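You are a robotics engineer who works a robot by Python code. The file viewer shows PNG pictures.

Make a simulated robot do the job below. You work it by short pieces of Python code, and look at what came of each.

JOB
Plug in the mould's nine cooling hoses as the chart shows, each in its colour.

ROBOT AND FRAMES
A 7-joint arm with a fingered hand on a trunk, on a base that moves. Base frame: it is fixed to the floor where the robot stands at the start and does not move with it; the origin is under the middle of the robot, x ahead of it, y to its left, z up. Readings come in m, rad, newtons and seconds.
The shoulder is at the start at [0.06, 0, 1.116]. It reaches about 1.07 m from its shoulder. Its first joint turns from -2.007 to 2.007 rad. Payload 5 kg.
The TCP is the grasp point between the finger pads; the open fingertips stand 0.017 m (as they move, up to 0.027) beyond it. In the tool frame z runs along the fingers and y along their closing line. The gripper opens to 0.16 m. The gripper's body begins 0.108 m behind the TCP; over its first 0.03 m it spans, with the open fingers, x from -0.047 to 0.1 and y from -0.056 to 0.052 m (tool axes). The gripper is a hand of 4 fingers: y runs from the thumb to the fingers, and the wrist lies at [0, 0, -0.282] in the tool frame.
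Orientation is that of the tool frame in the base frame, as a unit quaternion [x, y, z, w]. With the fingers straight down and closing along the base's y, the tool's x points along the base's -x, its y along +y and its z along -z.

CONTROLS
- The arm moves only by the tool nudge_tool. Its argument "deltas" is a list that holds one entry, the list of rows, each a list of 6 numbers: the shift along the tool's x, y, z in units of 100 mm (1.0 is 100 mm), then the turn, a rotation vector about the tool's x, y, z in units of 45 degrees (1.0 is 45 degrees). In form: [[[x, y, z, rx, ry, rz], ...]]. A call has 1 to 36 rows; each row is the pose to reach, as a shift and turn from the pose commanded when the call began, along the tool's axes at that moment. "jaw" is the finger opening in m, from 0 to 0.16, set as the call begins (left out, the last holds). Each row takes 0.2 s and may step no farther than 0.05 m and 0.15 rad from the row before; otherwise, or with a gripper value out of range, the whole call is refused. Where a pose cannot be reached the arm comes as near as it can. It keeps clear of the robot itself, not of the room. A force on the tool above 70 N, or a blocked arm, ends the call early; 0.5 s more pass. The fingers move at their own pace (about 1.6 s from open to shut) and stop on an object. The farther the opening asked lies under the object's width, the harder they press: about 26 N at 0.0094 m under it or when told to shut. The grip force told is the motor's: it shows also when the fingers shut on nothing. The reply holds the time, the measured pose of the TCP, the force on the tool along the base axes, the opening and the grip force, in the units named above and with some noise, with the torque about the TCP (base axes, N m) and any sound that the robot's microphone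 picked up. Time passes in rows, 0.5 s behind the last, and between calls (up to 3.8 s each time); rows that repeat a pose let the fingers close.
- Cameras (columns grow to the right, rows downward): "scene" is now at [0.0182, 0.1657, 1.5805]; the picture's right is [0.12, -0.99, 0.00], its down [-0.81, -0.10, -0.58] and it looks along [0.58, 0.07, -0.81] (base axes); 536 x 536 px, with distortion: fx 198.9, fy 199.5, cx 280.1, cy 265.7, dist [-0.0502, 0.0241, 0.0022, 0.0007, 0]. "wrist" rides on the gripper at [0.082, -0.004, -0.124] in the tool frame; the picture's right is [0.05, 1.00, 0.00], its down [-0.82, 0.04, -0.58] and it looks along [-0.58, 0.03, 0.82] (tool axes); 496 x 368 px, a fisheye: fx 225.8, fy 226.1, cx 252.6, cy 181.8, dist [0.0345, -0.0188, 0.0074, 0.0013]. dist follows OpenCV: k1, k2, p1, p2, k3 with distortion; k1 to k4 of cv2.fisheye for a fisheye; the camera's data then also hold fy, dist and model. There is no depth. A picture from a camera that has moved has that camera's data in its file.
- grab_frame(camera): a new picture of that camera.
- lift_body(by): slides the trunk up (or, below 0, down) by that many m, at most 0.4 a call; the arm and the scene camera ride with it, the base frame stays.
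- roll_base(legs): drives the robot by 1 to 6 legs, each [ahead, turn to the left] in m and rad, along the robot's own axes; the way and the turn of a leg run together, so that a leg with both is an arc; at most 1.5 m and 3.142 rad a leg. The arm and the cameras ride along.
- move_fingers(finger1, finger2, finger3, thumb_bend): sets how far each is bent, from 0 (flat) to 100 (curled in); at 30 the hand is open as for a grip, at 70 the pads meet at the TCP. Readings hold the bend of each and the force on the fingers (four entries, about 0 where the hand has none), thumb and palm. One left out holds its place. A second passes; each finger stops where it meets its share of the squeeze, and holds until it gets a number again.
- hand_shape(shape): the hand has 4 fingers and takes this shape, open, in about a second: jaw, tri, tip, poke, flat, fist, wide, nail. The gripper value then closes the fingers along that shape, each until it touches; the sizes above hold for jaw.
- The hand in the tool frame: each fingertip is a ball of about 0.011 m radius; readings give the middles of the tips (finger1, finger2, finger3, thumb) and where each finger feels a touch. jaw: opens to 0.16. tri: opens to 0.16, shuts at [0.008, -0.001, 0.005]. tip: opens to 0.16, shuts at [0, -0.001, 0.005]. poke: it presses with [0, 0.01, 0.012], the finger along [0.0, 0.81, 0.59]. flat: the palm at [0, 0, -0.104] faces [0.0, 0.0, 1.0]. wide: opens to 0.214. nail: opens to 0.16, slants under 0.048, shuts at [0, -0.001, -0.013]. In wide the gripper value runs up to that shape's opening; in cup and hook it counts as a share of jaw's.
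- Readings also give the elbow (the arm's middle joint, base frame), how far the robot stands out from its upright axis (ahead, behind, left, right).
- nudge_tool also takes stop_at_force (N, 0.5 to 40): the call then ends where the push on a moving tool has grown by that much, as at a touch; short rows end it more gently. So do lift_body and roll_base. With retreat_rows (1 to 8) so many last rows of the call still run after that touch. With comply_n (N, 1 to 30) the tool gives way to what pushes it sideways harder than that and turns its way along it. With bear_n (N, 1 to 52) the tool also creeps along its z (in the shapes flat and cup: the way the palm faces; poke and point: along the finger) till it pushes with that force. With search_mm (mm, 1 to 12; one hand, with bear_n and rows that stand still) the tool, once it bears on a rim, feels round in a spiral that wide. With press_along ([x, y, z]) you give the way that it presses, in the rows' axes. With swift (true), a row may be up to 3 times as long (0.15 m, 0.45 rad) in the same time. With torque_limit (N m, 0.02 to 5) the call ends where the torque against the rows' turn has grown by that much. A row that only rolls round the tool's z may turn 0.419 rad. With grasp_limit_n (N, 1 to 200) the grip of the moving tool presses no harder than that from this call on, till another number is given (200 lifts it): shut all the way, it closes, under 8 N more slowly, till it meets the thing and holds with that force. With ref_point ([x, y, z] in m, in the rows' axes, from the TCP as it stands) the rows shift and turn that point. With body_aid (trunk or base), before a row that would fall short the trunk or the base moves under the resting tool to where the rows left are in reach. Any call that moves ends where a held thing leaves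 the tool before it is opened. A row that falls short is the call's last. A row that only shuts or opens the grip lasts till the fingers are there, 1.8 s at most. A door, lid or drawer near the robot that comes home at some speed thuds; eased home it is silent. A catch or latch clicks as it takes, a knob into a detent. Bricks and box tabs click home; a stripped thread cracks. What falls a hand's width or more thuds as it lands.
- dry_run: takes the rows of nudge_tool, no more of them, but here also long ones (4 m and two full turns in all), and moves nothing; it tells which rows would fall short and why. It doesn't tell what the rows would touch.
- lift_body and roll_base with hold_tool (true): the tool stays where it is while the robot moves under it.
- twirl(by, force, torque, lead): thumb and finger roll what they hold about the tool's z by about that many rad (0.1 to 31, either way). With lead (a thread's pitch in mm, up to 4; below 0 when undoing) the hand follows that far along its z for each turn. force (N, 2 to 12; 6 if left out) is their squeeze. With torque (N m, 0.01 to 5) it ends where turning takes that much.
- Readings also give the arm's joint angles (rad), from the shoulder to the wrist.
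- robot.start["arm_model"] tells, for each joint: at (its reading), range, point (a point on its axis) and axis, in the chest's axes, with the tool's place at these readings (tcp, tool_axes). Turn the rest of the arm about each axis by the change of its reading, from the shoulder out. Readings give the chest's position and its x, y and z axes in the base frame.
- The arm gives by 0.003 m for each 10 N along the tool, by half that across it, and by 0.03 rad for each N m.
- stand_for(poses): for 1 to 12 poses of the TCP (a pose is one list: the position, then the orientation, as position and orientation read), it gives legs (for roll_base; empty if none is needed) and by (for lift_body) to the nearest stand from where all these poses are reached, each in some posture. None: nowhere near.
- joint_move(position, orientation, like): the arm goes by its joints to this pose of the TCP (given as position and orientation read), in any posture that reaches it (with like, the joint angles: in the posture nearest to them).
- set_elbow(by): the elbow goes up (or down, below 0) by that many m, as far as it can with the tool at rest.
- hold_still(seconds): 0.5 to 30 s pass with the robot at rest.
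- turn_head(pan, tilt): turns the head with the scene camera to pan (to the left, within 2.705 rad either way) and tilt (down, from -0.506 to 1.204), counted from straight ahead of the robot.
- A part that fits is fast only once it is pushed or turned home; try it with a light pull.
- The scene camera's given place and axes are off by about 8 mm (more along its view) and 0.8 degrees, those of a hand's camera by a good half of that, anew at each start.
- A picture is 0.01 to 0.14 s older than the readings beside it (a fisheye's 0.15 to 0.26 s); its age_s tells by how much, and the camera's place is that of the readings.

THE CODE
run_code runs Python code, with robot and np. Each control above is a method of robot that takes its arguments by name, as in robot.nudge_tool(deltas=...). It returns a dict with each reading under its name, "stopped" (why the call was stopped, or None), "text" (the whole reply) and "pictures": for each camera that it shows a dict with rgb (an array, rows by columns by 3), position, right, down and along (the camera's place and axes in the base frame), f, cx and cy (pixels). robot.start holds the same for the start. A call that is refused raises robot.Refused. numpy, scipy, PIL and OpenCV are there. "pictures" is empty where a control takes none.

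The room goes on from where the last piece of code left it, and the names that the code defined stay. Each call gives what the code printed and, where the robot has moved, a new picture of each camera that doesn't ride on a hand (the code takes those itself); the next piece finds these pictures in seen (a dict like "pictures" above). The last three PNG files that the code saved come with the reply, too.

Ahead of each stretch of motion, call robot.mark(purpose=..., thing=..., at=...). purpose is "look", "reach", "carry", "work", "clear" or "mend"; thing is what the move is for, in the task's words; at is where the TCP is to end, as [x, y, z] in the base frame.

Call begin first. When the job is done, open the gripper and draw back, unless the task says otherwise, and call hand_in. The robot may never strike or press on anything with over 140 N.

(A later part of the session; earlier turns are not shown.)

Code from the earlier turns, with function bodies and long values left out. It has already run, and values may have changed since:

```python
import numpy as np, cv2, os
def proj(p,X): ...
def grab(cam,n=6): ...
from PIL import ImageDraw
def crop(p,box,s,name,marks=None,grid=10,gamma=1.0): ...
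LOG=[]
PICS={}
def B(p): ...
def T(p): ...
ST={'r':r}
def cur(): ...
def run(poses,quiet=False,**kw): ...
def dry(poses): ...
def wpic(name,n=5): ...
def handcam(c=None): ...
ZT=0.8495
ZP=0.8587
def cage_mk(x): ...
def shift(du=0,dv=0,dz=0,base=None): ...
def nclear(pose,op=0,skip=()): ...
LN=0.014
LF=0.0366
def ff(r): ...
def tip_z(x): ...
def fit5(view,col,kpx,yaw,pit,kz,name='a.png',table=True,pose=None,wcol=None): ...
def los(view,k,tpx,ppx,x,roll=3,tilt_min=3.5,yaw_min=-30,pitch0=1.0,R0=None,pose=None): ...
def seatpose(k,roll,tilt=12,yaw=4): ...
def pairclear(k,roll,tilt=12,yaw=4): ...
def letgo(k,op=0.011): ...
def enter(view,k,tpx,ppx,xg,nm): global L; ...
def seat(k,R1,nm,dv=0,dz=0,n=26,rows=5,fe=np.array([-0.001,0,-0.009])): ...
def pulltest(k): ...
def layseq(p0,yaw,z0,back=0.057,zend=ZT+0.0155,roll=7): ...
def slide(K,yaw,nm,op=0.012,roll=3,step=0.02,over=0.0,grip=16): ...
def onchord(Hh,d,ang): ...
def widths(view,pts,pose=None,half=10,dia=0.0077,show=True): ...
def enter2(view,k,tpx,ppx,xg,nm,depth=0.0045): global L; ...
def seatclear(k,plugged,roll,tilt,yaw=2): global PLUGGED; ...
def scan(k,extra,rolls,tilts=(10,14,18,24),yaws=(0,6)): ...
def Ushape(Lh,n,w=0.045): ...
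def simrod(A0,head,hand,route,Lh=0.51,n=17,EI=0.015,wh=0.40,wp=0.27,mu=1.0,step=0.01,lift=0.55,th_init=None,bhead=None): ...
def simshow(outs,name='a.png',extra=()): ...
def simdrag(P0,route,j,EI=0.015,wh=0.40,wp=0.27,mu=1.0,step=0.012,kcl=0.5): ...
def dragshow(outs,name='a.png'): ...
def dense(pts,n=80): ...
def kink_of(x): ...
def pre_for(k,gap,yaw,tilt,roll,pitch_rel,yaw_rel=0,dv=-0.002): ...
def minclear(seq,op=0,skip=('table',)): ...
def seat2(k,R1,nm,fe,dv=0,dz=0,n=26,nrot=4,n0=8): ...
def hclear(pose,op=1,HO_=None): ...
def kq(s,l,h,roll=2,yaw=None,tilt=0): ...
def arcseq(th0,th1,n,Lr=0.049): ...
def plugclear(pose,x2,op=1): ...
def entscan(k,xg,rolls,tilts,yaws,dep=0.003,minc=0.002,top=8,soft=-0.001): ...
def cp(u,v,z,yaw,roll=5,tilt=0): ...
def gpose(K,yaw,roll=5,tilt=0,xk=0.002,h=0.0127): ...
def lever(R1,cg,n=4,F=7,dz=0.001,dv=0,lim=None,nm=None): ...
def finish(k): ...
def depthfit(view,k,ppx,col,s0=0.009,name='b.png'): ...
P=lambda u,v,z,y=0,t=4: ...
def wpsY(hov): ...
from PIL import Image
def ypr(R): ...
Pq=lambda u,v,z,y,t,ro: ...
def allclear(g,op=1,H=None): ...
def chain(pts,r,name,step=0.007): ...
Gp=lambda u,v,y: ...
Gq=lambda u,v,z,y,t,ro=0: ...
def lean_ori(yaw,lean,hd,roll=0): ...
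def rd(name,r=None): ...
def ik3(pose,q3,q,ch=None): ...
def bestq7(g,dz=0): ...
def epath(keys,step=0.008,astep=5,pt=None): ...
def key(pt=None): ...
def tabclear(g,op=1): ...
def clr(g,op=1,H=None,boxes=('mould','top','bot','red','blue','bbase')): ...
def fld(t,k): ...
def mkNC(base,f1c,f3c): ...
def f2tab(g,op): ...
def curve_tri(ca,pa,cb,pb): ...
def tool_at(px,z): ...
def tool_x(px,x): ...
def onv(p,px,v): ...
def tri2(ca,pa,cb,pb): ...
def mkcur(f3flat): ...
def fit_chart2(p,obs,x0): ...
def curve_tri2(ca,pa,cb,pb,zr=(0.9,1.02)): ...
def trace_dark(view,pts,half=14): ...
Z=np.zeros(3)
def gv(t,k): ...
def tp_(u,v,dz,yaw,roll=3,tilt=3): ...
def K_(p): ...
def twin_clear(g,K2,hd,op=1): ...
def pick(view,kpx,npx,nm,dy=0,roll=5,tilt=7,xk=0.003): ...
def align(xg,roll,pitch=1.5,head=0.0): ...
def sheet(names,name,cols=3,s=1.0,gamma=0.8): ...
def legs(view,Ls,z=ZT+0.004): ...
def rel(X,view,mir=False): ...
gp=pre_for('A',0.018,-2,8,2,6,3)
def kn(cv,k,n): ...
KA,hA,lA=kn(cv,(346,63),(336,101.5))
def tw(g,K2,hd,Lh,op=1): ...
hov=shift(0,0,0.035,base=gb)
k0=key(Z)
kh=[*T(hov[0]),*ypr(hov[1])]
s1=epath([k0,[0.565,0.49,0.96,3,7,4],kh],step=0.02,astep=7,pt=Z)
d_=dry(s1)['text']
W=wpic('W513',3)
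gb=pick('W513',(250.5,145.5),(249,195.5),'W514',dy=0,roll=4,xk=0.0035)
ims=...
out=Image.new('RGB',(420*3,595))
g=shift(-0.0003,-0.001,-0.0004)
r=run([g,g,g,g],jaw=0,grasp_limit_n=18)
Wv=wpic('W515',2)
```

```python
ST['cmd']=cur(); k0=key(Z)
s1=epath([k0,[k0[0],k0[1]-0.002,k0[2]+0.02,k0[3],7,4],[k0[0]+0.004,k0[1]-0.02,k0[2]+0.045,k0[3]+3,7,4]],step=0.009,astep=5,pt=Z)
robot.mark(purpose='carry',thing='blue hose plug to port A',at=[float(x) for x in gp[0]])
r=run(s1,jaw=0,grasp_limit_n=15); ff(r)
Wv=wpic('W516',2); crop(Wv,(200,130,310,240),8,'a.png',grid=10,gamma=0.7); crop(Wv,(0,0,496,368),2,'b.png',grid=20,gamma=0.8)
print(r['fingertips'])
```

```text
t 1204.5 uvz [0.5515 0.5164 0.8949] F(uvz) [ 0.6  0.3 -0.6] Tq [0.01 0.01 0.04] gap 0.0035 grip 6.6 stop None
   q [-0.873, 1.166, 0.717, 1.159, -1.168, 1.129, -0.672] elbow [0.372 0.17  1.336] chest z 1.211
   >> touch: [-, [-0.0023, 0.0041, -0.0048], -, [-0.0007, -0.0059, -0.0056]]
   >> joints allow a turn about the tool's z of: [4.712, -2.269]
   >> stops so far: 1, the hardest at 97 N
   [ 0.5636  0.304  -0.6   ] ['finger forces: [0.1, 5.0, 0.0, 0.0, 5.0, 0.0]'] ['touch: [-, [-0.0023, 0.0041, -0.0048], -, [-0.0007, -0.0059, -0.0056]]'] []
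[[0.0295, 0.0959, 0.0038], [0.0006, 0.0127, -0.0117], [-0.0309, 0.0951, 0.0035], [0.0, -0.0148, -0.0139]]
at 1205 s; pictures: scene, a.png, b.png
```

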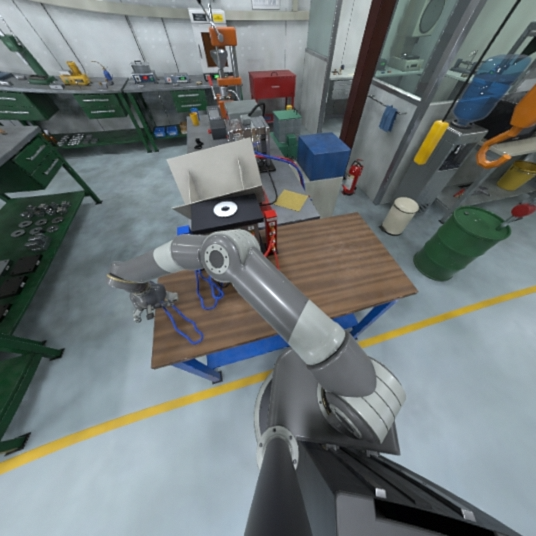

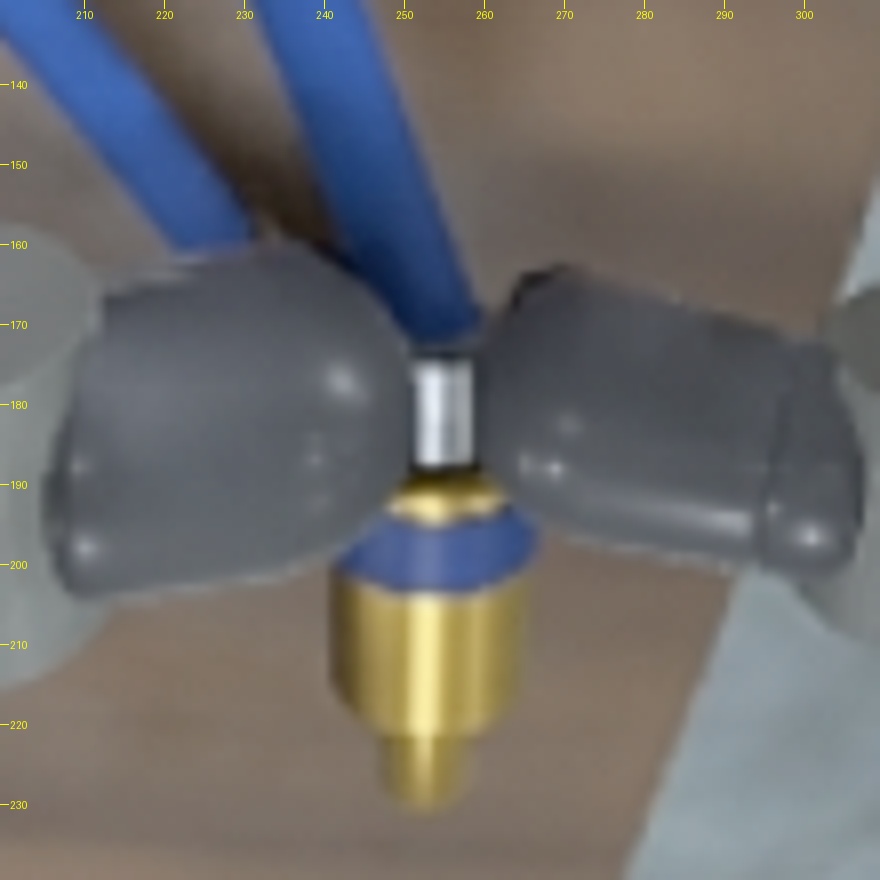

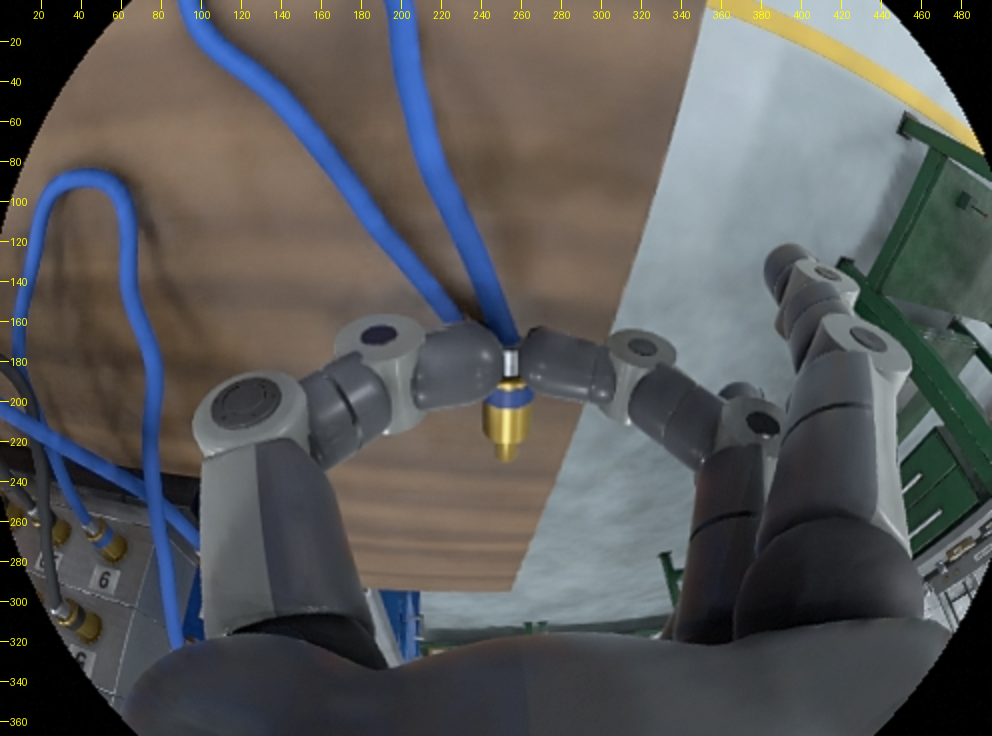

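```python
r=robot.grab_frame(camera='wrist'); print([l for l in r['text'].split('\n') if l.startswith(('time','finger_gap','touch','heard','finger forces'))])
Wv=wpic('W517',1); crop(Wv,(0,0,496,368),2,'b.png',grid=20,gamma=0.8)
import re
def fld(t,k):
    for l in t.split('\n'):
        if l.startswith(k): return l[len(k):].strip(': ')
for t in LOG[-135:]:
    g_=fld(t,'finger_gap'); 
    if g_ and 0.002<float(g_)<0.0095:
        print(fld(t,'time'),T(np.array(eval(fld(t,'position')))).round(3),g_,fld(t,'grasp_force'),fld(t,'finger forces'),fld(t,'touch'))
```

```text
[]
918.3 [0.732 0.286 1.112] 0.0066 2.6 [0.0, 1.8, 0.0, 0.0, 1.9, 0.0] [-, [-0.0042, 0.0059, -0.0086], -, [0.0031, -0.0122, -0.0058]]
919.4 [0.733 0.287 1.113] 0.0061 2.5 [0.0, 1.5, 0.0, 0.0, 2.6, 0.0] [-, [-0.0027, 0.005, -0.0096], -, [0.0039, -0.0116, -0.0059]]
921.6 [0.737 0.29  1.111] 0.0058 18.4 [0.1, 11.2, 0.0, 0.0, 13.4, 0.0] [-, [-0.0021, 0.0062, -0.0101], -, [-0.0011, -0.0067, -0.0092]]
924.3 [0.738 0.292 1.111] 0.0076 7.9 [0.0, 7.2, 0.1, 0.0, 6.9, 0.0] [-, [-0.004, 0.0059, -0.0076], -, [-0.0018, -0.0082, -0.01]]
925.0 [0.739 0.292 1.111] 0.0076 8.1 [0.1, 6.7, 0.1, 0.0, 6.5, 0.1] [-, [-0.0028, 0.0068, -0.0092], -, [-0.0024, -0.008, -0.0095]]
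925.7 [0.739 0.292 1.111] 0.0076 8.7 [0.0, 6.8, 0.0, 0.0, 6.6, 0.0] [-, [-0.0032, 0.0072, -0.0092], -, [-0.0019, -0.0077, -0.0096]]
935.7 [0.667 0.141 1.026] 0.0059 6.3 [0.0, 5.0, 0.0, 0.1, 4.7, 0.0] [-, [-0.0012, 0.0061, -0.0089], -, [-0.003, -0.0069, -0.0116]]
936.9 [0.68  0.139 1.027] 0.0059 6.3 [0.0, 5.1, 0.0, 0.0, 4.7, 0.0] [-, [-0.0022, 0.0066, -0.0086], -, [-0.0033, -0.0072, -0.0091]]
938.4 [0.69  0.14  1.024] 0.0059 10.9 [0.0, 8.2, 0.0, 0.0, 5.7, 0.0] [-, [-0.0026, 0.0058, -0.0054], -, [-0.0037, -0.0071, -0.0089]]
939.4 [0.691 0.139 1.027] 0.0043 14.4 [0.0, 11.9, 0.0, 0.1, 16.4, 0.1] [-, [-0.0009, 0.0047, -0.0083], -, [-0.0068, -0.0085, -0.0046]]
940.7 [0.694 0.141 1.025] 0.0031 24.7 [0.0, 19.4, 0.0, 0.0, 28.0, 0.0] [-, [0.0, 0.0038, -0.0084], -, [-0.0059, -0.0079, -0.0058]]
942.0 [0.7   0.143 1.025] 0.0033 25.4 [0.0, 26.8, 0.7, 0.0, 28.9, 0.1] [-, [-0.0014, 0.0043, -0.0082], [-0.0426, 0.0711, -0.0559], [-0.0055, -0.0078, -0.006]]
943.1 [0.7   0.141 1.027] 0.003 8.7 [0.0, 10.4, 0.0, 0.1, 13.9, 0.0] [-, [0.0, 0.0052, -0.0086], -, [-0.0064, -0.0078, -0.0066]]
944.2 [0.685 0.14  1.027] 0.0031 1.7 [0.0, 0.0, 0.0, 0.0, 0.0, 0.0] None
998.1 [ 0.715 -0.431  0.85 ] 0.0055 17.7 [0.4, 12.3, 0.1, 0.1, 15.4, 0.1] [[0.0319, 0.1023, 0.0112], [0.0003, 0.0038, -0.0108], -, [-0.0017, -0.0082, -0.0068]]
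1002.4 [ 0.68  -0.381  1.282] 0.0034 15.2 [0.0, 9.3, 0.1, 0.0, 9.7, 0.0] [-, [-0.0025, 0.0045, -0.0088], -, [-0.0019, -0.0069, -0.0096]]
1010.3 [0.701 0.493 1.335] 0.0033 14.7 [0.0, 9.1, 0.2, 0.0, 9.2, 0.1] [-, [-0.0023, 0.0041, -0.0094], -, [-0.0024, -0.0072, -0.0103]]
1037.9 [0.654 0.379 0.85 ] 0.0063 18.2 [0.0, 11.3, 0.1, 0.1, 15.3, 0.1] [-, [-0.0013, 0.0044, -0.01], -, [0.0015, -0.0083, -0.0087]]
1040.0 [0.664 0.356 0.905] 0.005 15.5 [0.0, 10.4, 0.0, 0.1, 10.4, 0.1] [-, [-0.001, 0.0047, -0.011], -, [0.0001, -0.0066, -0.0111]]
1041.5 [0.682 0.356 0.908] 0.005 14.7 [0.0, 10.4, 0.0, 0.0, 10.5, 0.0] [-, [-0.0007, 0.0045, -0.0103], -, [0.0001, -0.0056, -0.0115]]
1043.5 [0.69  0.356 0.904] 0.0049 14.8 [0.1, 10.6, 0.0, 0.0, 10.9, 0.0] [-, [-0.0014, 0.0044, -0.011], -, [0.0, -0.0059, -0.0111]]
1044.6 [0.691 0.356 0.904] 0.0045 14.8 [0.1, 9.9, 0.1, 0.0, 15.9, 0.0] [-, [-0.0012, 0.0037, -0.0098], -, [-0.0017, -0.0074, -0.0086]]
1045.5 [0.693 0.355 0.902] 0.0026 25.5 [0.0, 17.5, 0.0, 0.0, 25.2, 0.0] [-, [-0.001, 0.0033, -0.0094], -, [-0.0037, -0.0061, -0.0061]]
1046.8 [0.695 0.36  0.906] 0.0023 24.9 [0.0, 15.4, 0.0, 0.0, 33.1, 0.0] [-, [0.0002, 0.0043, -0.01], -, [-0.0033, -0.0074, -0.0048]]
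1048.2 [0.699 0.361 0.905] 0.0023 24.7 [0.0, 28.6, 0.0, 0.1, 28.1, 0.1] [-, [-0.0034, 0.0037, -0.0068], -, [-0.0029, -0.0073, -0.0064]]
1049.3 [0.699 0.357 0.907] 0.0023 8.9 [0.0, 10.8, 0.1, 0.1, 8.9, 0.0] [-, [-0.0019, 0.0039, -0.0083], -, [-0.0016, -0.0058, -0.0079]]
1062.2 [0.616 0.495 0.85 ] 0.0069 18.4 [0.1, 10.1, 0.1, 0.0, 12.1, 0.0] [-, [-0.0001, 0.0045, -0.0096], -, [0.002, -0.0076, -0.0091]]
1066.4 [0.666 0.26  1.024] 0.0037 15.1 [0.0, 9.3, 0.0, 0.1, 10.5, 0.0] [-, [0.0003, 0.005, -0.0091], -, [-0.0002, -0.0058, -0.0105]]
1068.4 [0.683 0.259 1.025] 0.0036 15.1 [0.0, 9.2, 0.0, 0.1, 10.6, 0.0] [-, [0.001, 0.0051, -0.0092], -, [-0.0002, -0.0064, -0.0096]]
1069.9 [0.689 0.261 1.022] 0.0036 15.0 [0.1, 9.5, 0.1, 0.0, 12.1, 0.0] [-, [0.0, 0.0054, -0.0084], -, [-0.0005, -0.007, -0.0094]]
1071.2 [0.692 0.262 1.023] 0.0021 24.9 [0.0, 16.1, 0.0, 0.0, 32.2, 0.0] [-, [0.0013, 0.0033, -0.0097], -, [-0.0044, -0.0067, -0.0046]]
1072.4 [0.692 0.262 1.023] 0.0021 25.2 [0.1, 16.2, 0.0, 0.0, 35.1, 0.0] [-, [0.0002, 0.0038, -0.0088], -, [-0.0052, -0.0069, -0.0045]]
1073.8 [0.699 0.263 1.024] 0.0021 25.2 [0.1, 17.5, 0.8, 0.1, 38.4, 0.0] [-, [0.0013, 0.004, -0.0092], [-0.04, 0.0941, 0.0061], [-0.0051, -0.0067, -0.0038]]
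1086.7 [0.508 0.472 0.85 ] 0.0059 17.6 [0.0, 8.0, 0.0, 0.1, 11.8, 0.0] [-, [-0.0009, 0.0047, -0.0104], -, [0.0009, -0.0093, -0.0101]]
1091.7 [0.664 0.355 0.964] 0.0038 15.0 [0.0, 10.6, 0.1, 0.0, 10.9, 0.1] [-, [0.0001, 0.0039, -0.0093], -, [-0.0003, -0.0071, -0.0114]]
1093.2 [0.682 0.355 0.969] 0.0038 15.0 [0.0, 10.7, 0.1, 0.0, 10.9, 0.0] [-, [0.0001, 0.0041, -0.009], -, [-0.0001, -0.0061, -0.01]]
1094.5 [0.69  0.356 0.964] 0.0038 14.9 [0.0, 10.8, 0.0, 0.0, 11.4, 0.0] [-, [0.0003, 0.004, -0.0084], -, [0.0, -0.0063, -0.0108]]
1095.9 [0.695 0.358 0.965] 0.003 25.2 [0.1, 16.5, 0.0, 0.0, 22.8, 0.1] [-, [0.0, 0.0037, -0.0095], -, [-0.0022, -0.0079, -0.0089]]
1097.6 [0.699 0.359 0.967] 0.0033 13.8 [0.0, 7.6, 0.1, 0.0, 29.3, 0.1] [-, [-0.001, 0.0027, -0.0074], -, [-0.0056, -0.0083, -0.004]]
1192.1 [0.561 0.455 0.85 ] 0.0067 10.7 [0.0, 8.7, 0.1, 0.0, 9.0, 0.0] [-, [-0.0008, 0.0035, -0.01], -, [-0.0002, -0.0068, -0.0111]]
1202.5 [0.546 0.537 0.85 ] 0.0061 7.2 [0.0, 10.2, 0.0, 0.0, 9.4, 0.1] [-, [-0.0018, 0.005, -0.0084], -, [-0.0024, -0.0073, -0.0075]]
1204.5 [0.551 0.516 0.895] 0.0035 6.6 [0.1, 5.0, 0.0, 0.0, 5.0, 0.0] [-, [-0.0023, 0.0041, -0.0048], -, [-0.0007, -0.0059, -0.0056]]
at 1205 s; pictures: b.png
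```

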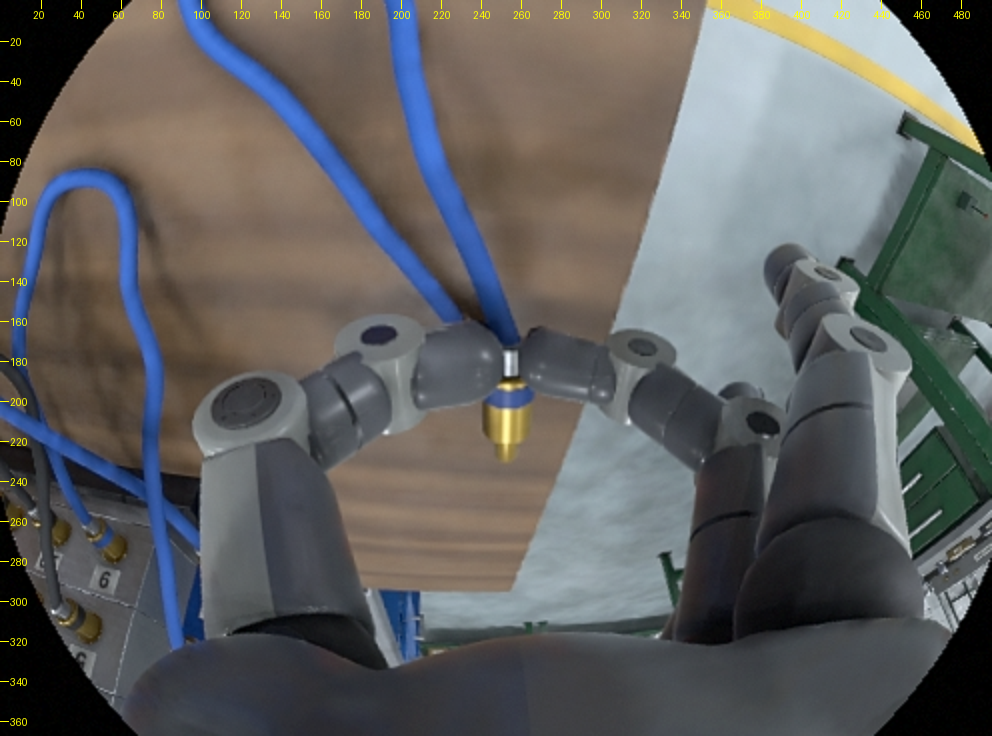

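```python
LB=legs('W517',[[(229,158),(205,128),(185,103),(160,72),(135,45),(105,22),(93,3)]])[0]; print(LB.round(3))
S=grab('scene',4); crop(S,(130,270,230,360),9,'c.png',grid=10,gamma=0.8)
hb=np.degrees(np.arctan2(*(LB[0]-LB[2])[::-1])); print(hb)
for K in ([0.541,0.535],[0.53,0.535],[0.52,0.53],[0.51,0.53]):
  for yaw in (5,12,20):
    g=gpose(np.r_[K,ZP],yaw,roll=4,tilt=7,xk=0.003,h=0.0128); print(K,yaw,tw(g,np.array([0.577,0.5]),39,np.vstack([[0.577,0.5],LB])))
```

```text
[[0.573 0.5  ]
 [0.545 0.48 ]
 [0.525 0.465]
 [0.501 0.448]
 [0.481 0.43 ]
 [0.462 0.409]
 [0.447 0.4  ]]
36.00609956944561
[0.541, 0.535] 5 {'fer': (0.0168, 'th0'), 'body': (0.0257, 'th0'), 'hose': (-0.0062, 'th1'), 'table': (0.0004, 'th0')}
[0.541, 0.535] 12 {'fer': (0.0122, 'th0'), 'body': (0.0221, 'th0'), 'hose': (-0.0072, 'th1'), 'table': (0.0004, 'th0')}
[0.541, 0.535] 20 {'fer': (0.0058, 'th1'), 'body': (0.0172, 'th0'), 'hose': (-0.0077, 'th1'), 'table': (0.0004, 'th0')}
[0.53, 0.535] 5 {'fer': (0.0277, 'th0'), 'body': (0.0367, 'th0'), 'hose': (-0.0017, 'th1'), 'table': (0.0004, 'th0')}
[0.53, 0.535] 12 {'fer': (0.0223, 'th1'), 'body': (0.0329, 'th0'), 'hose': (-0.0035, 'th1'), 'table': (0.0004, 'th0')}
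[0.53, 0.535] 20 {'fer': (0.0158, 'th1'), 'body': (0.0269, 'th1'), 'hose': (-0.0049, 'th1'), 'table': (0.0004, 'th0')}
[0.52, 0.53] 5 {'fer': (0.0378, 'th0'), 'body': (0.0469, 'th0'), 'hose': (-0.0001, 'th1'), 'table': (0.0004, 'th0')}
[0.52, 0.53] 12 {'fer': (0.0333, 'th1'), 'body': (0.0436, 'th0'), 'hose': (-0.0021, 'th1'), 'table': (0.0004, 'th0')}
[0.52, 0.53] 20 {'fer': (0.0268, 'th1'), 'body': (0.038, 'th1'), 'hose': (-0.0037, 'th1'), 'table': (0.0004, 'th0')}
[0.51, 0.53] 5 {'fer': (0.0478, 'th0'), 'body': (0.0568, 'th0'), 'hose': (0.0051, 'th1'), 'table': (0.0004, 'th0')}
[0.51, 0.53] 12 {'fer': (0.0428, 'th1'), 'body': (0.0534, 'th0'), 'hose': (0.0029, 'th1'), 'table': (0.0004, 'th0')}
[0.51, 0.53] 20 {'fer': (0.0362, 'th1'), 'body': (0.0471, 'th1'), 'hose': (0.0011, 'th1'), 'table': (0.0004, 'th0')}
at 1205 s; pictures: c.png
```

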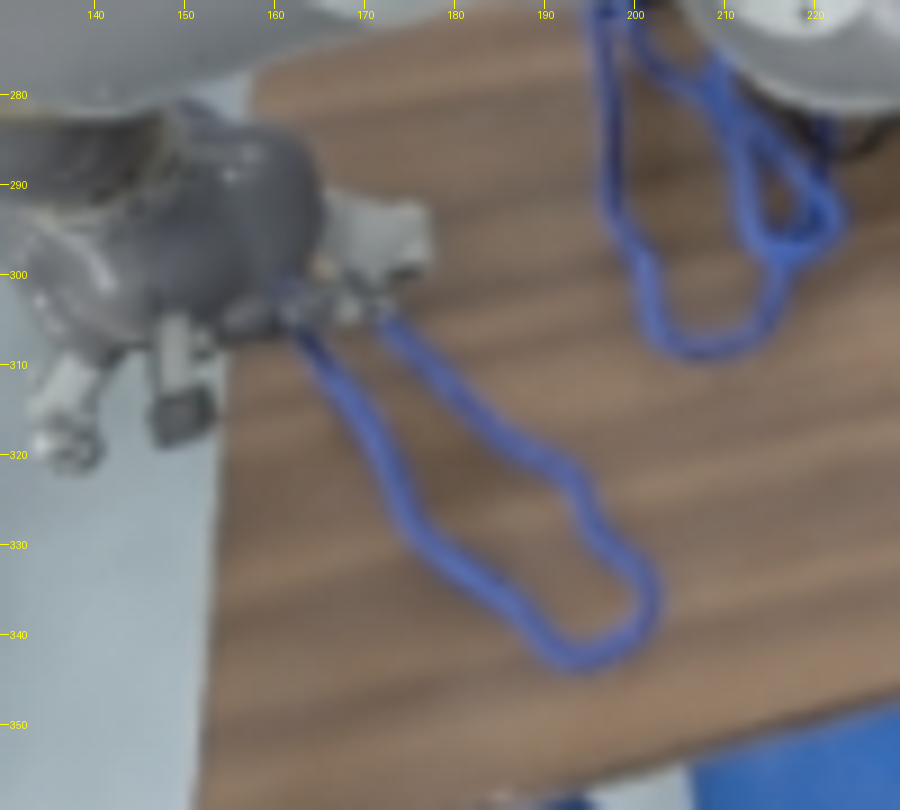

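```python
ST['cmd']=cur(); k0=key(Z)
gb=gpose(np.r_[0.529,0.545,ZP],15,roll=3.5,tilt=7,xk=0.003,h=0.0128); kb=[*T(gb[0]),*ypr(gb[1])]; print(np.round(kb,4),tw(gb,np.array([0.577,0.5]),39,np.vstack([[0.577,0.5],LB])))
s1=epath([k0,[kb[0]+0.003,kb[1]-0.004,0.875,13,7,3.5],[kb[0],kb[1],ZT+0.0035,15,7,3.5]],step=0.009,astep=5,pt=Z)
robot.mark(purpose='mend',thing='blue hose plug, set down for a deeper grip',at=[float(x) for x in gb[0]])
r=run(s1,jaw=0,grasp_limit_n=15); ff(r)
g1=ST['cmd']; g2=(B([kb[0]+0.0005,kb[1],ZT-0.0008]),g1[1])
r=run([g1,shift(0,0,-0.002),g2],jaw=0.014,grasp_limit_n=18,stop_at_force=6); ff(r)
Wv=wpic('W518',2); crop(Wv,(200,130,310,240),8,'a.png',grid=10,gamma=0.7,marks=proj(handcam(),np.array([[0.0025,-0.0014,-0.008]]))); crop(Wv,(0,0,496,368),2,'b.png',grid=20,gamma=0.8)
```

```text
[ 0.5325  0.548   0.8495 15.      7.      3.5   ] {'fer': (0.0189, 'th1'), 'body': (0.0286, 'th1'), 'hose': (0.0032, 'th1'), 'table': (0.0006, 'th0')}
t 1207.0 uvz [0.5298 0.5489 0.8529] F(uvz) [ 1.2 -0.6  0.1] Tq [-0.01  0.    0.03] gap 0.0036 grip 6.0 stop None
   q [-0.937, 1.264, 0.719, 1.077, -1.182, 1.105, -0.827] elbow [0.367 0.192 1.302] chest z 1.2111
   >> touch: [-, [-0.0016, 0.0036, -0.0048], -, [0.0007, -0.0054, -0.005]]
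   >> joints allow a turn about the tool's z of: [4.887, -2.094]
   >> stops so far: 1, the hardest at 97 N
   [ 1.1576 -0.6     0.1   ] ['finger forces: [0.0, 5.5, 0.0, 0.1, 5.3, 0.0]'] ['touch: [-, [-0.0016, 0.0036, -0.0048], -, [0.0007, -0.0054, -0.005]]'] []
t 1208.8 uvz [0.5314 0.5483 0.8489] F(uvz) [-0.5  0.1  2.3] Tq [-0.04 -0.03  0.01] gap 0.0146 grip 0.0 stop None
   q [-0.937, 1.269, 0.716, 1.073, -1.183, 1.101, -0.826] elbow [0.37  0.19  1.296] chest z 1.2111
   >> touch: [-, -, -, [0.0048, -0.0194, -0.0028]]
   >> joints allow a turn about the tool's z of: [4.887, -2.094]
   >> stops so far: 1, the hardest at 97 N
   [-0.4993  0.1033  2.3   ] ['finger forces: [0.1, 0.0, 0.0, 0.0, 2.3, 0.0]'] ['touch: [-, -, -, [0.0048, -0.0194, -0.0028]]'] []
at 1209 s; pictures: scene, a.png, b.png
```

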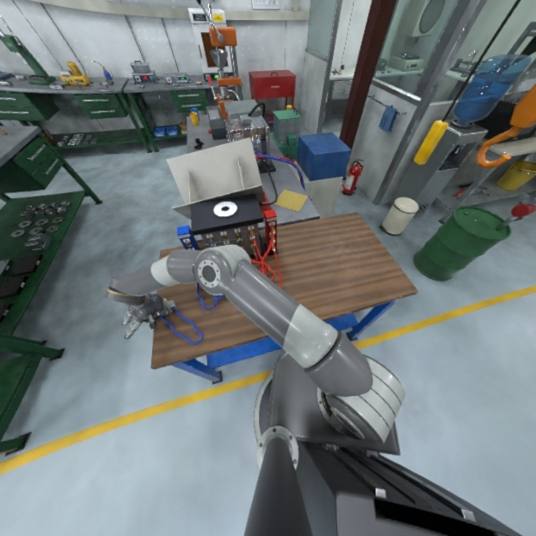

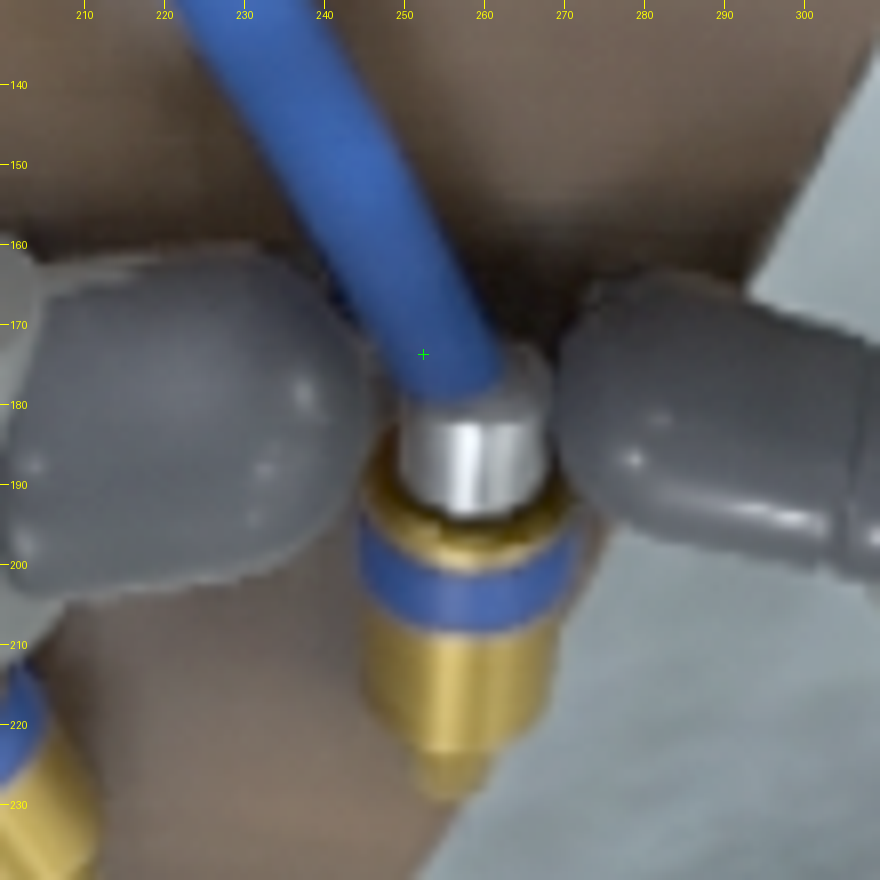

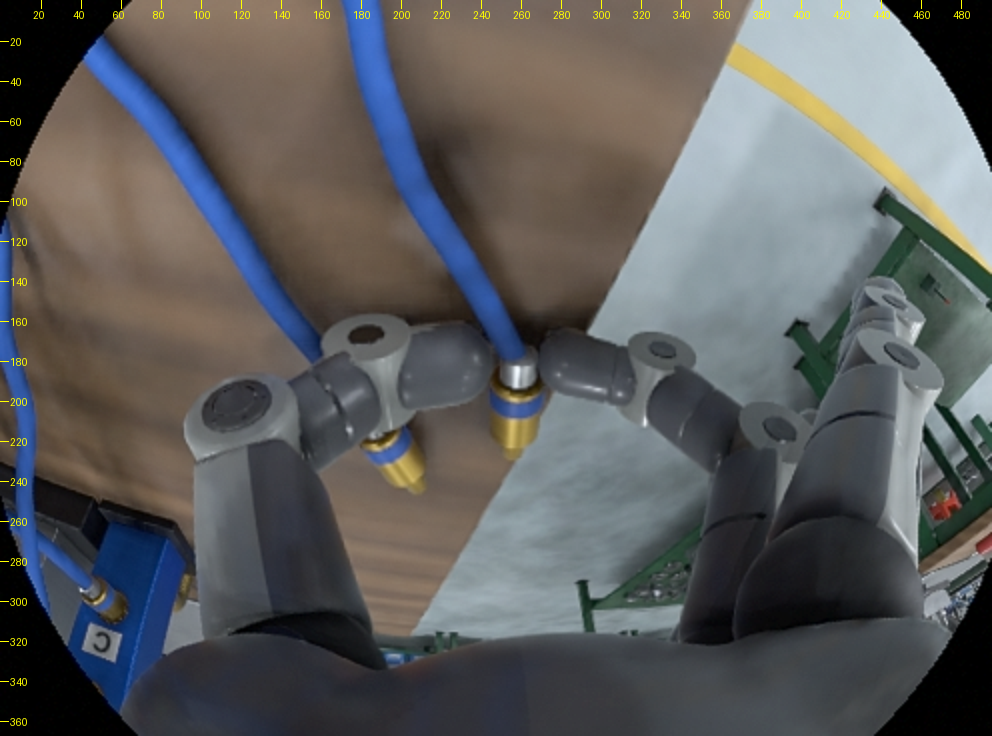

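```python
p0=T(cur()[0]); a_=np.radians(15)
g=(B([p0[0]+0.0022*np.cos(a_)-0.0002,p0[1]+0.0022*np.sin(a_)+0.0008,ZT-0.0009]),ST['cmd'][1])
r=run([g,g],quiet=True)
r=run([g,g,g,g],jaw=0,grasp_limit_n=18); ff(r)
Wv=wpic('W519',2); crop(Wv,(200,130,310,240),8,'a.png',grid=10,gamma=0.7,marks=proj(handcam(),np.array([[0.0025,-0.0014,-0.008]])))
print(r['fingertips'])
```

```text
t 1211.4 uvz [0.5316 0.551  0.8491] F(uvz) [ 0.  -1.1  3. ] Tq [-0.03  0.    0.  ] gap 0.0064 grip 18.7 stop None
   q [-0.941, 1.272, 0.716, 1.065, -1.182, 1.105, -0.831] elbow [0.367 0.191 1.298] chest z 1.211
   >> touch: [-, [0.0003, 0.0047, -0.011], -, [0.0, -0.0069, -0.011]]
   >> joints allow a turn about the tool's z of: [4.887, -2.094]
   >> stops so far: 1, the hardest at 97 N
   [-0.1424 -0.5914  1.9   ] ['finger forces: [0.1, 11.7, 0.1, 0.1, 12.2, 0.1]'] ['touch: [-, [0.0003, 0.0047, -0.011], -, [0.0, -0.0069, -0.011]]'] []
[[0.0297, 0.1069, -0.0014], [-0.0001, 0.0119, -0.0116], [-0.0303, 0.1061, -0.001], [0.0001, -0.0162, -0.015]]
at 1211 s; pictures: scene, a.png
```

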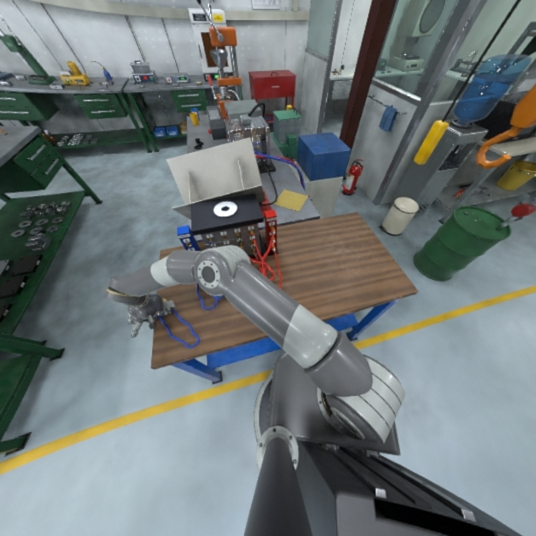

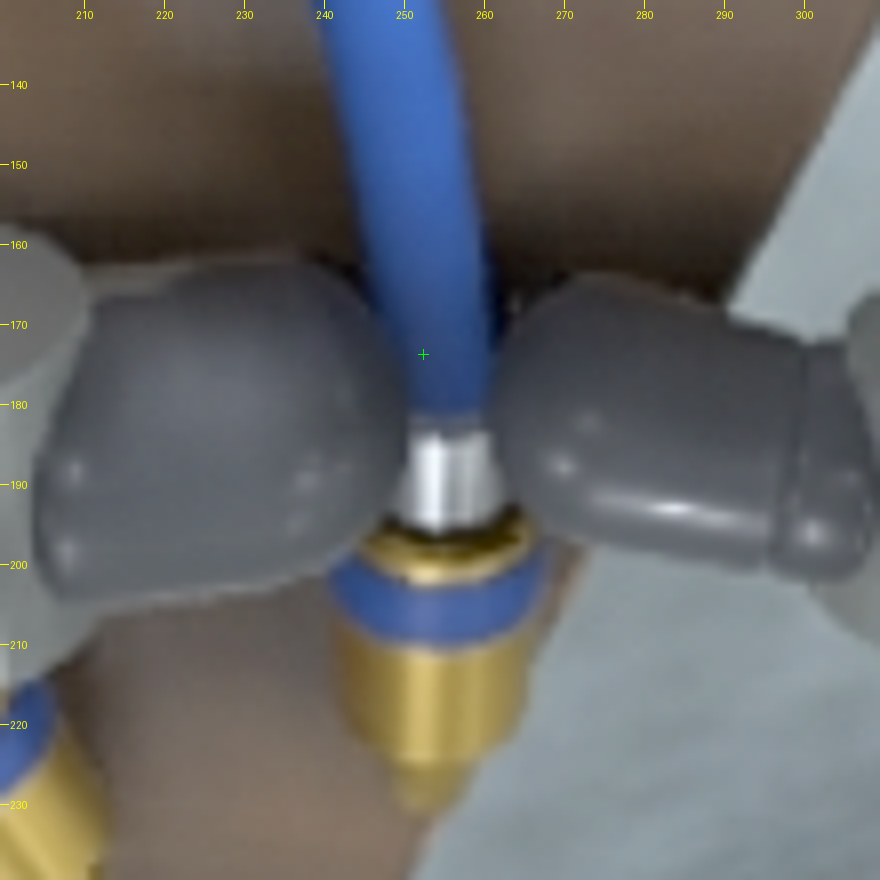

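```python
ST['cmd']=cur(); k0=key(Z)
s1=epath([k0,[k0[0],k0[1]-0.002,k0[2]+0.02,15,7,3.5],[0.54,0.525,0.915,13,7,3.5]],step=0.011,astep=5,pt=Z)
robot.mark(purpose='carry',thing='blue hose plug to port A',at=[float(x) for x in gp[0]])
r=run(s1,jaw=0,grasp_limit_n=15); ff(r)
Wv=wpic('W520',2); crop(Wv,(200,130,310,240),8,'a.png',grid=10,gamma=0.7); crop(Wv,(0,0,496,368),2,'b.png',grid=20,gamma=0.8)
print(r['fingertips'])
```

```text
t 1213.6 uvz [0.5387 0.5252 0.913 ] F(uvz) [ 0.9 -0.4 -0.4] Tq [-0.05 -0.02 -0.04] gap 0.0045 grip 15.0 stop None
   q [-0.869, 1.134, 0.744, 1.176, -1.159, 1.154, -0.824] elbow [0.367 0.164 1.346] chest z 1.209
   >> touch: [-, [-0.0004, 0.0051, -0.0102], -, [-0.0005, -0.0057, -0.011]]
   >> joints allow a turn about the tool's z of: [4.887, -2.094]
   >> stops so far: 1, the hardest at 97 N
   [ 0.9205 -0.3907 -0.4   ] ['finger forces: [0.0, 10.5, 0.0, 0.1, 10.4, 0.1]'] ['touch: [-, [-0.0004, 0.0051, -0.0102], -, [-0.0005, -0.0057, -0.011]]'] []
[[0.0298, 0.0951, 0.0045], [0.0002, 0.0126, -0.0123], [-0.03, 0.0948, 0.0043], [-0.0001, -0.0161, -0.0144]]
at 1214 s; pictures: scene, a.png, b.png
```

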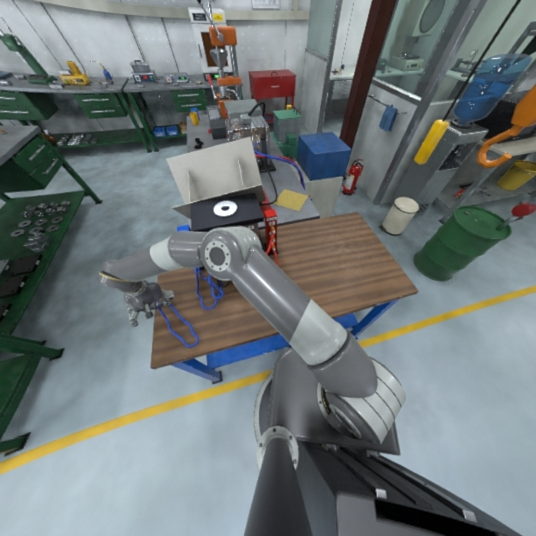

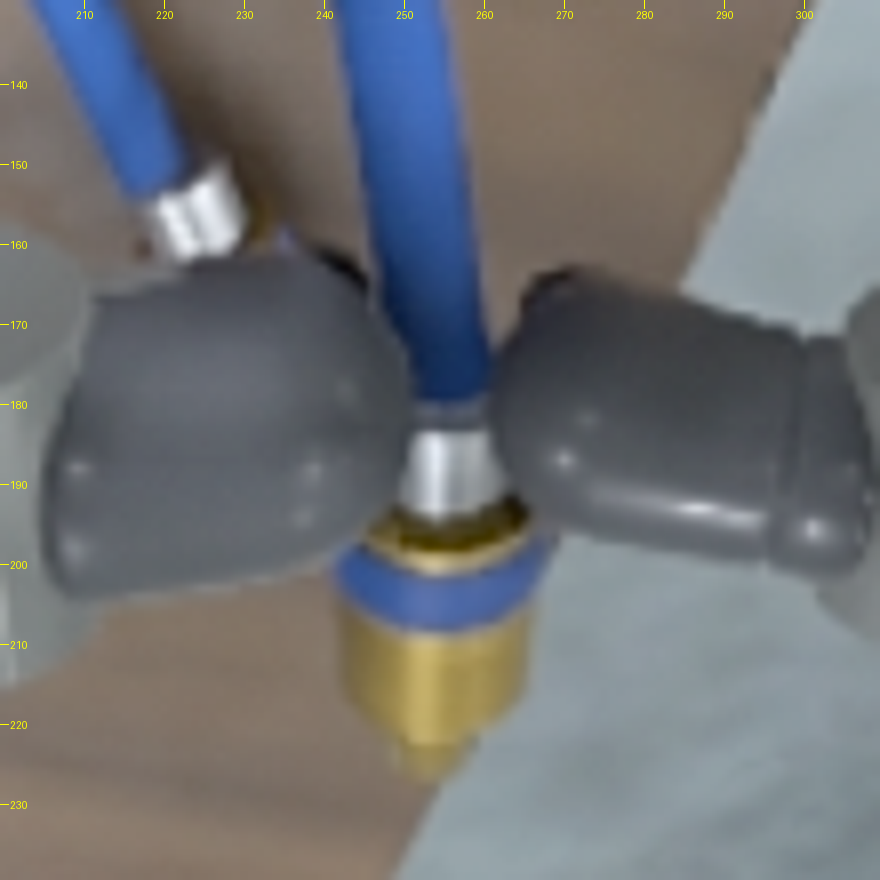

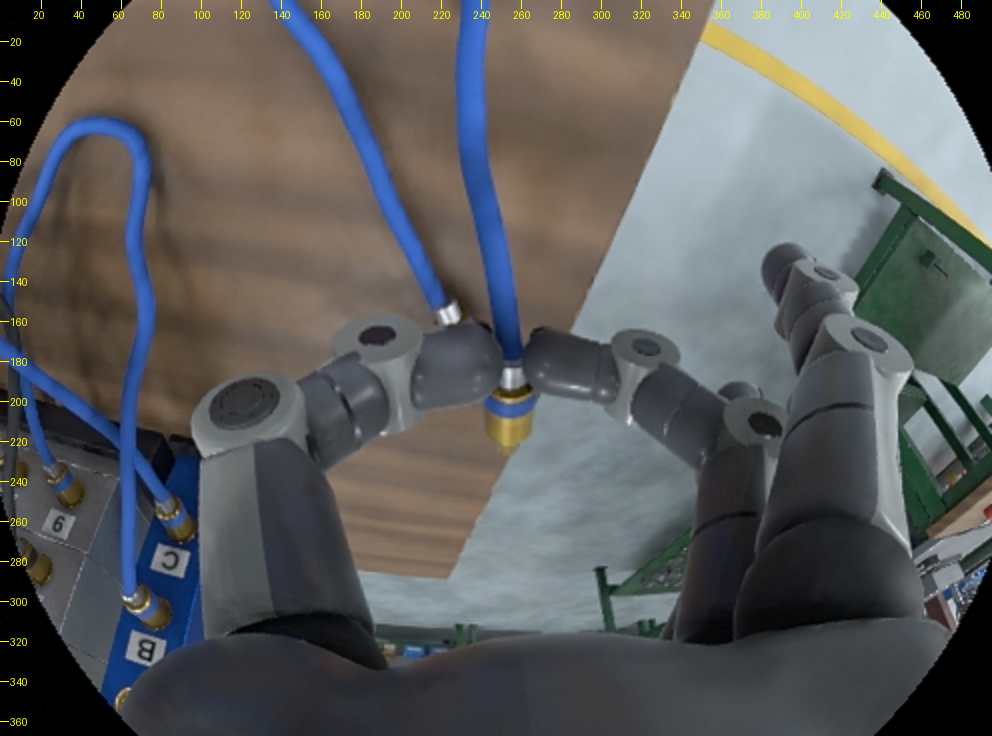

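```python
k0=key(Z)
gp=pre_for('A',0.018,0,10,2,9,0); kp=[*T(gp[0]),*ypr(gp[1])]; print(np.round(kp,3))
keys=[k0,[0.555,0.475,0.975,9,8,3],[0.60,0.41,1.02,4,9,2],[0.645,0.368,1.03,1,10,2],kp]
s1=epath(keys,step=0.013,astep=5,pt=Z)
d_=dry(s1)['text']; print(len(s1),d_[:100]); cl=[(list(nclear(g,0).items())[0]) for g in s1]; print(min(cl,key=lambda x:x[1][0]))
if d_.startswith('every'):
    r=run(s1); ff(r)
    W=wpic('W521',3); crop(W,(0,0,496,368),2,'b.png',grid=20,gamma=0.8); crop(W,(215,165,295,265),9,'a.png',grid=5,gamma=0.6)
```

```text
[ 0.666  0.359  1.026 -0.    10.     2.   ]
22 every row is in reach
fingertips at the last pose, as now bent (base frame): [[0.409, 0.666, 1.019],
('hose1', (0.0311, 'th2'))
t 1218.5 uvz [0.6654 0.3588 1.0251] F(uvz) [0.9 0.5 0.6] Tq [-0.01  0.03 -0.02] gap 0.0041 grip 15.1 stop None
   q [-0.572, 0.934, 0.749, 1.244, -1.114, 1.257, -0.929] elbow [0.373 0.059 1.416] chest z 1.2095
   >> touch: [-, [-0.0007, 0.0047, -0.0096], -, [-0.0016, -0.0066, -0.0108]]
   >> joints allow a turn about the tool's z of: [5.236, -2.094]
   >> stops so far: 1, the hardest at 97 N
   [0.8649 0.502  0.6   ] ['finger forces: [0.0, 10.3, 0.1, 0.1, 10.3, 0.1]'] ['touch: [-, [-0.0007, 0.0047, -0.0096], -, [-0.0016, -0.0066, -0.0108]]'] []
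at 1218 s; pictures: scene, b.png, a.png
```

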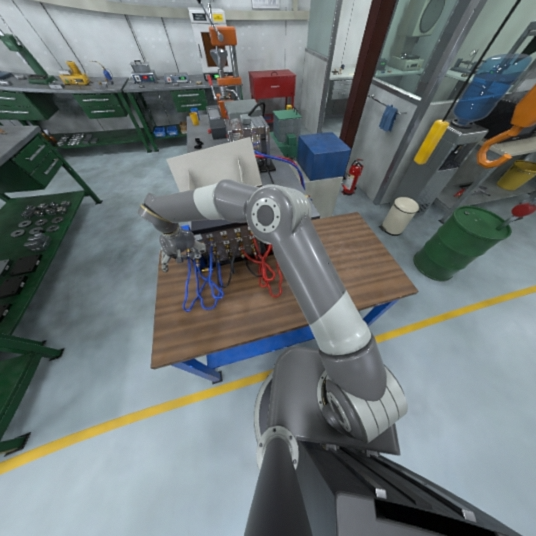

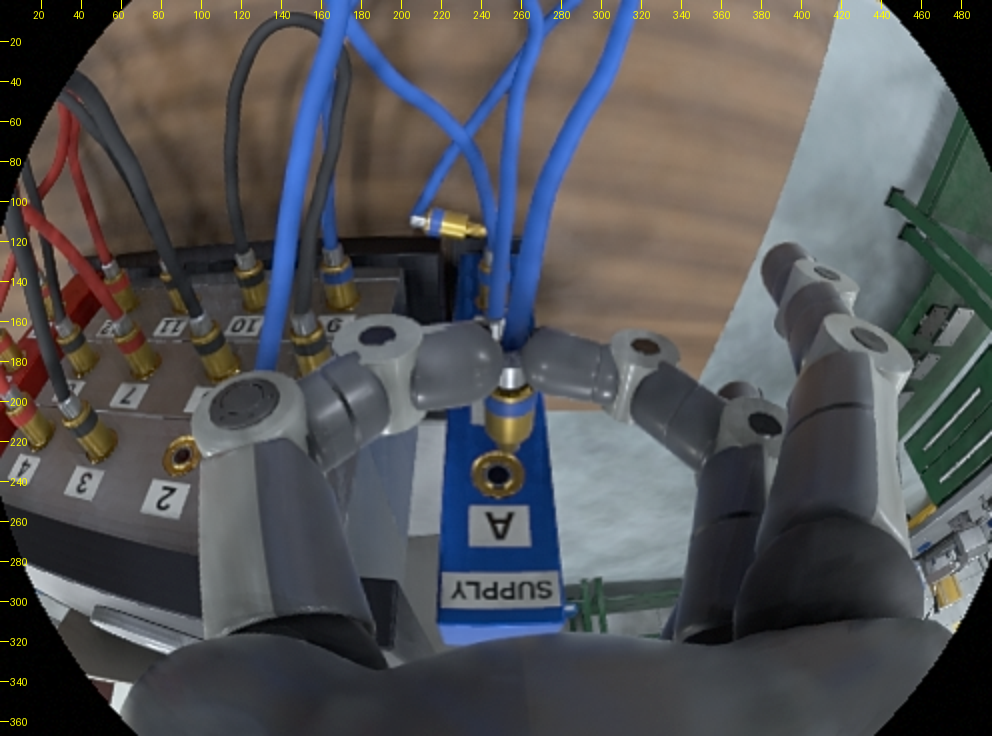

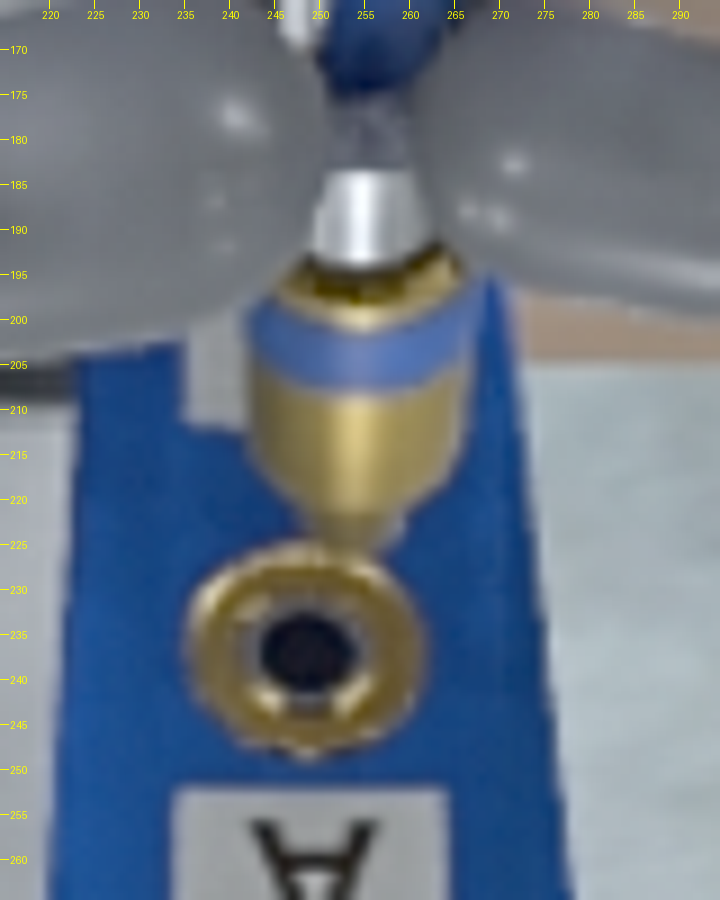

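```python
print(LN,LF)
def showx(view,xg,box=(225,170,285,255),s=11,name='a.png'):
    c_,a_=cage_mk(xg); Hc_=handcam()
    e1=np.cross(a_,[0,0,1.]); e1/=np.linalg.norm(e1); e2=np.cross(a_,e1)
    im=crop(PICS[view],box,s,None,grid=5,gamma=0.6); d=ImageDraw.Draw(im)
    for off,rad,col in ((LN,0.0035,'lime'),(LN-0.015,0.0087,'red'),(-LF+0.0065,0.0055,'cyan')):
        th=np.linspace(0,2*np.pi,40); P=c_+off*a_+rad*(np.outer(np.cos(th),e1)+np.outer(np.sin(th),e2))
        q=proj(Hc_,P); d.line([((x-box[0]+.5)*s,(y-box[1]+.5)*s) for x,y in q],fill=col)
    im.save(name); print('nose px',proj(Hc_,np.array([c_+LN*a_])).round(1),'ferrule',(c_-LF*a_).round(4))
for p_,y_ in ((6,0),(8,2),(10,2),(11.5,5.5),(12,2)):
    c_,a_=cage_mk([0,-0.009,0.0335,p_,y_]); print(p_,y_,proj(handcam(),np.array([c_+LN*a_])).round(1))
showx('W521',[0,-0.009,0.0335,10.5,2.5])
```

```text
0.014 0.0366
6 0 [[251.5 225.1]]
8 2 [[253.7 223.4]]
10 2 [[253.7 221.7]]
11.5 5.5 [[257.4 220.3]]
12 2 [[253.7 219.9]]
nose px [[254.2 221.2]] ferrule [ 0.003  -0.0001 -0.0096]
at 1218 s; pictures: a.png
```

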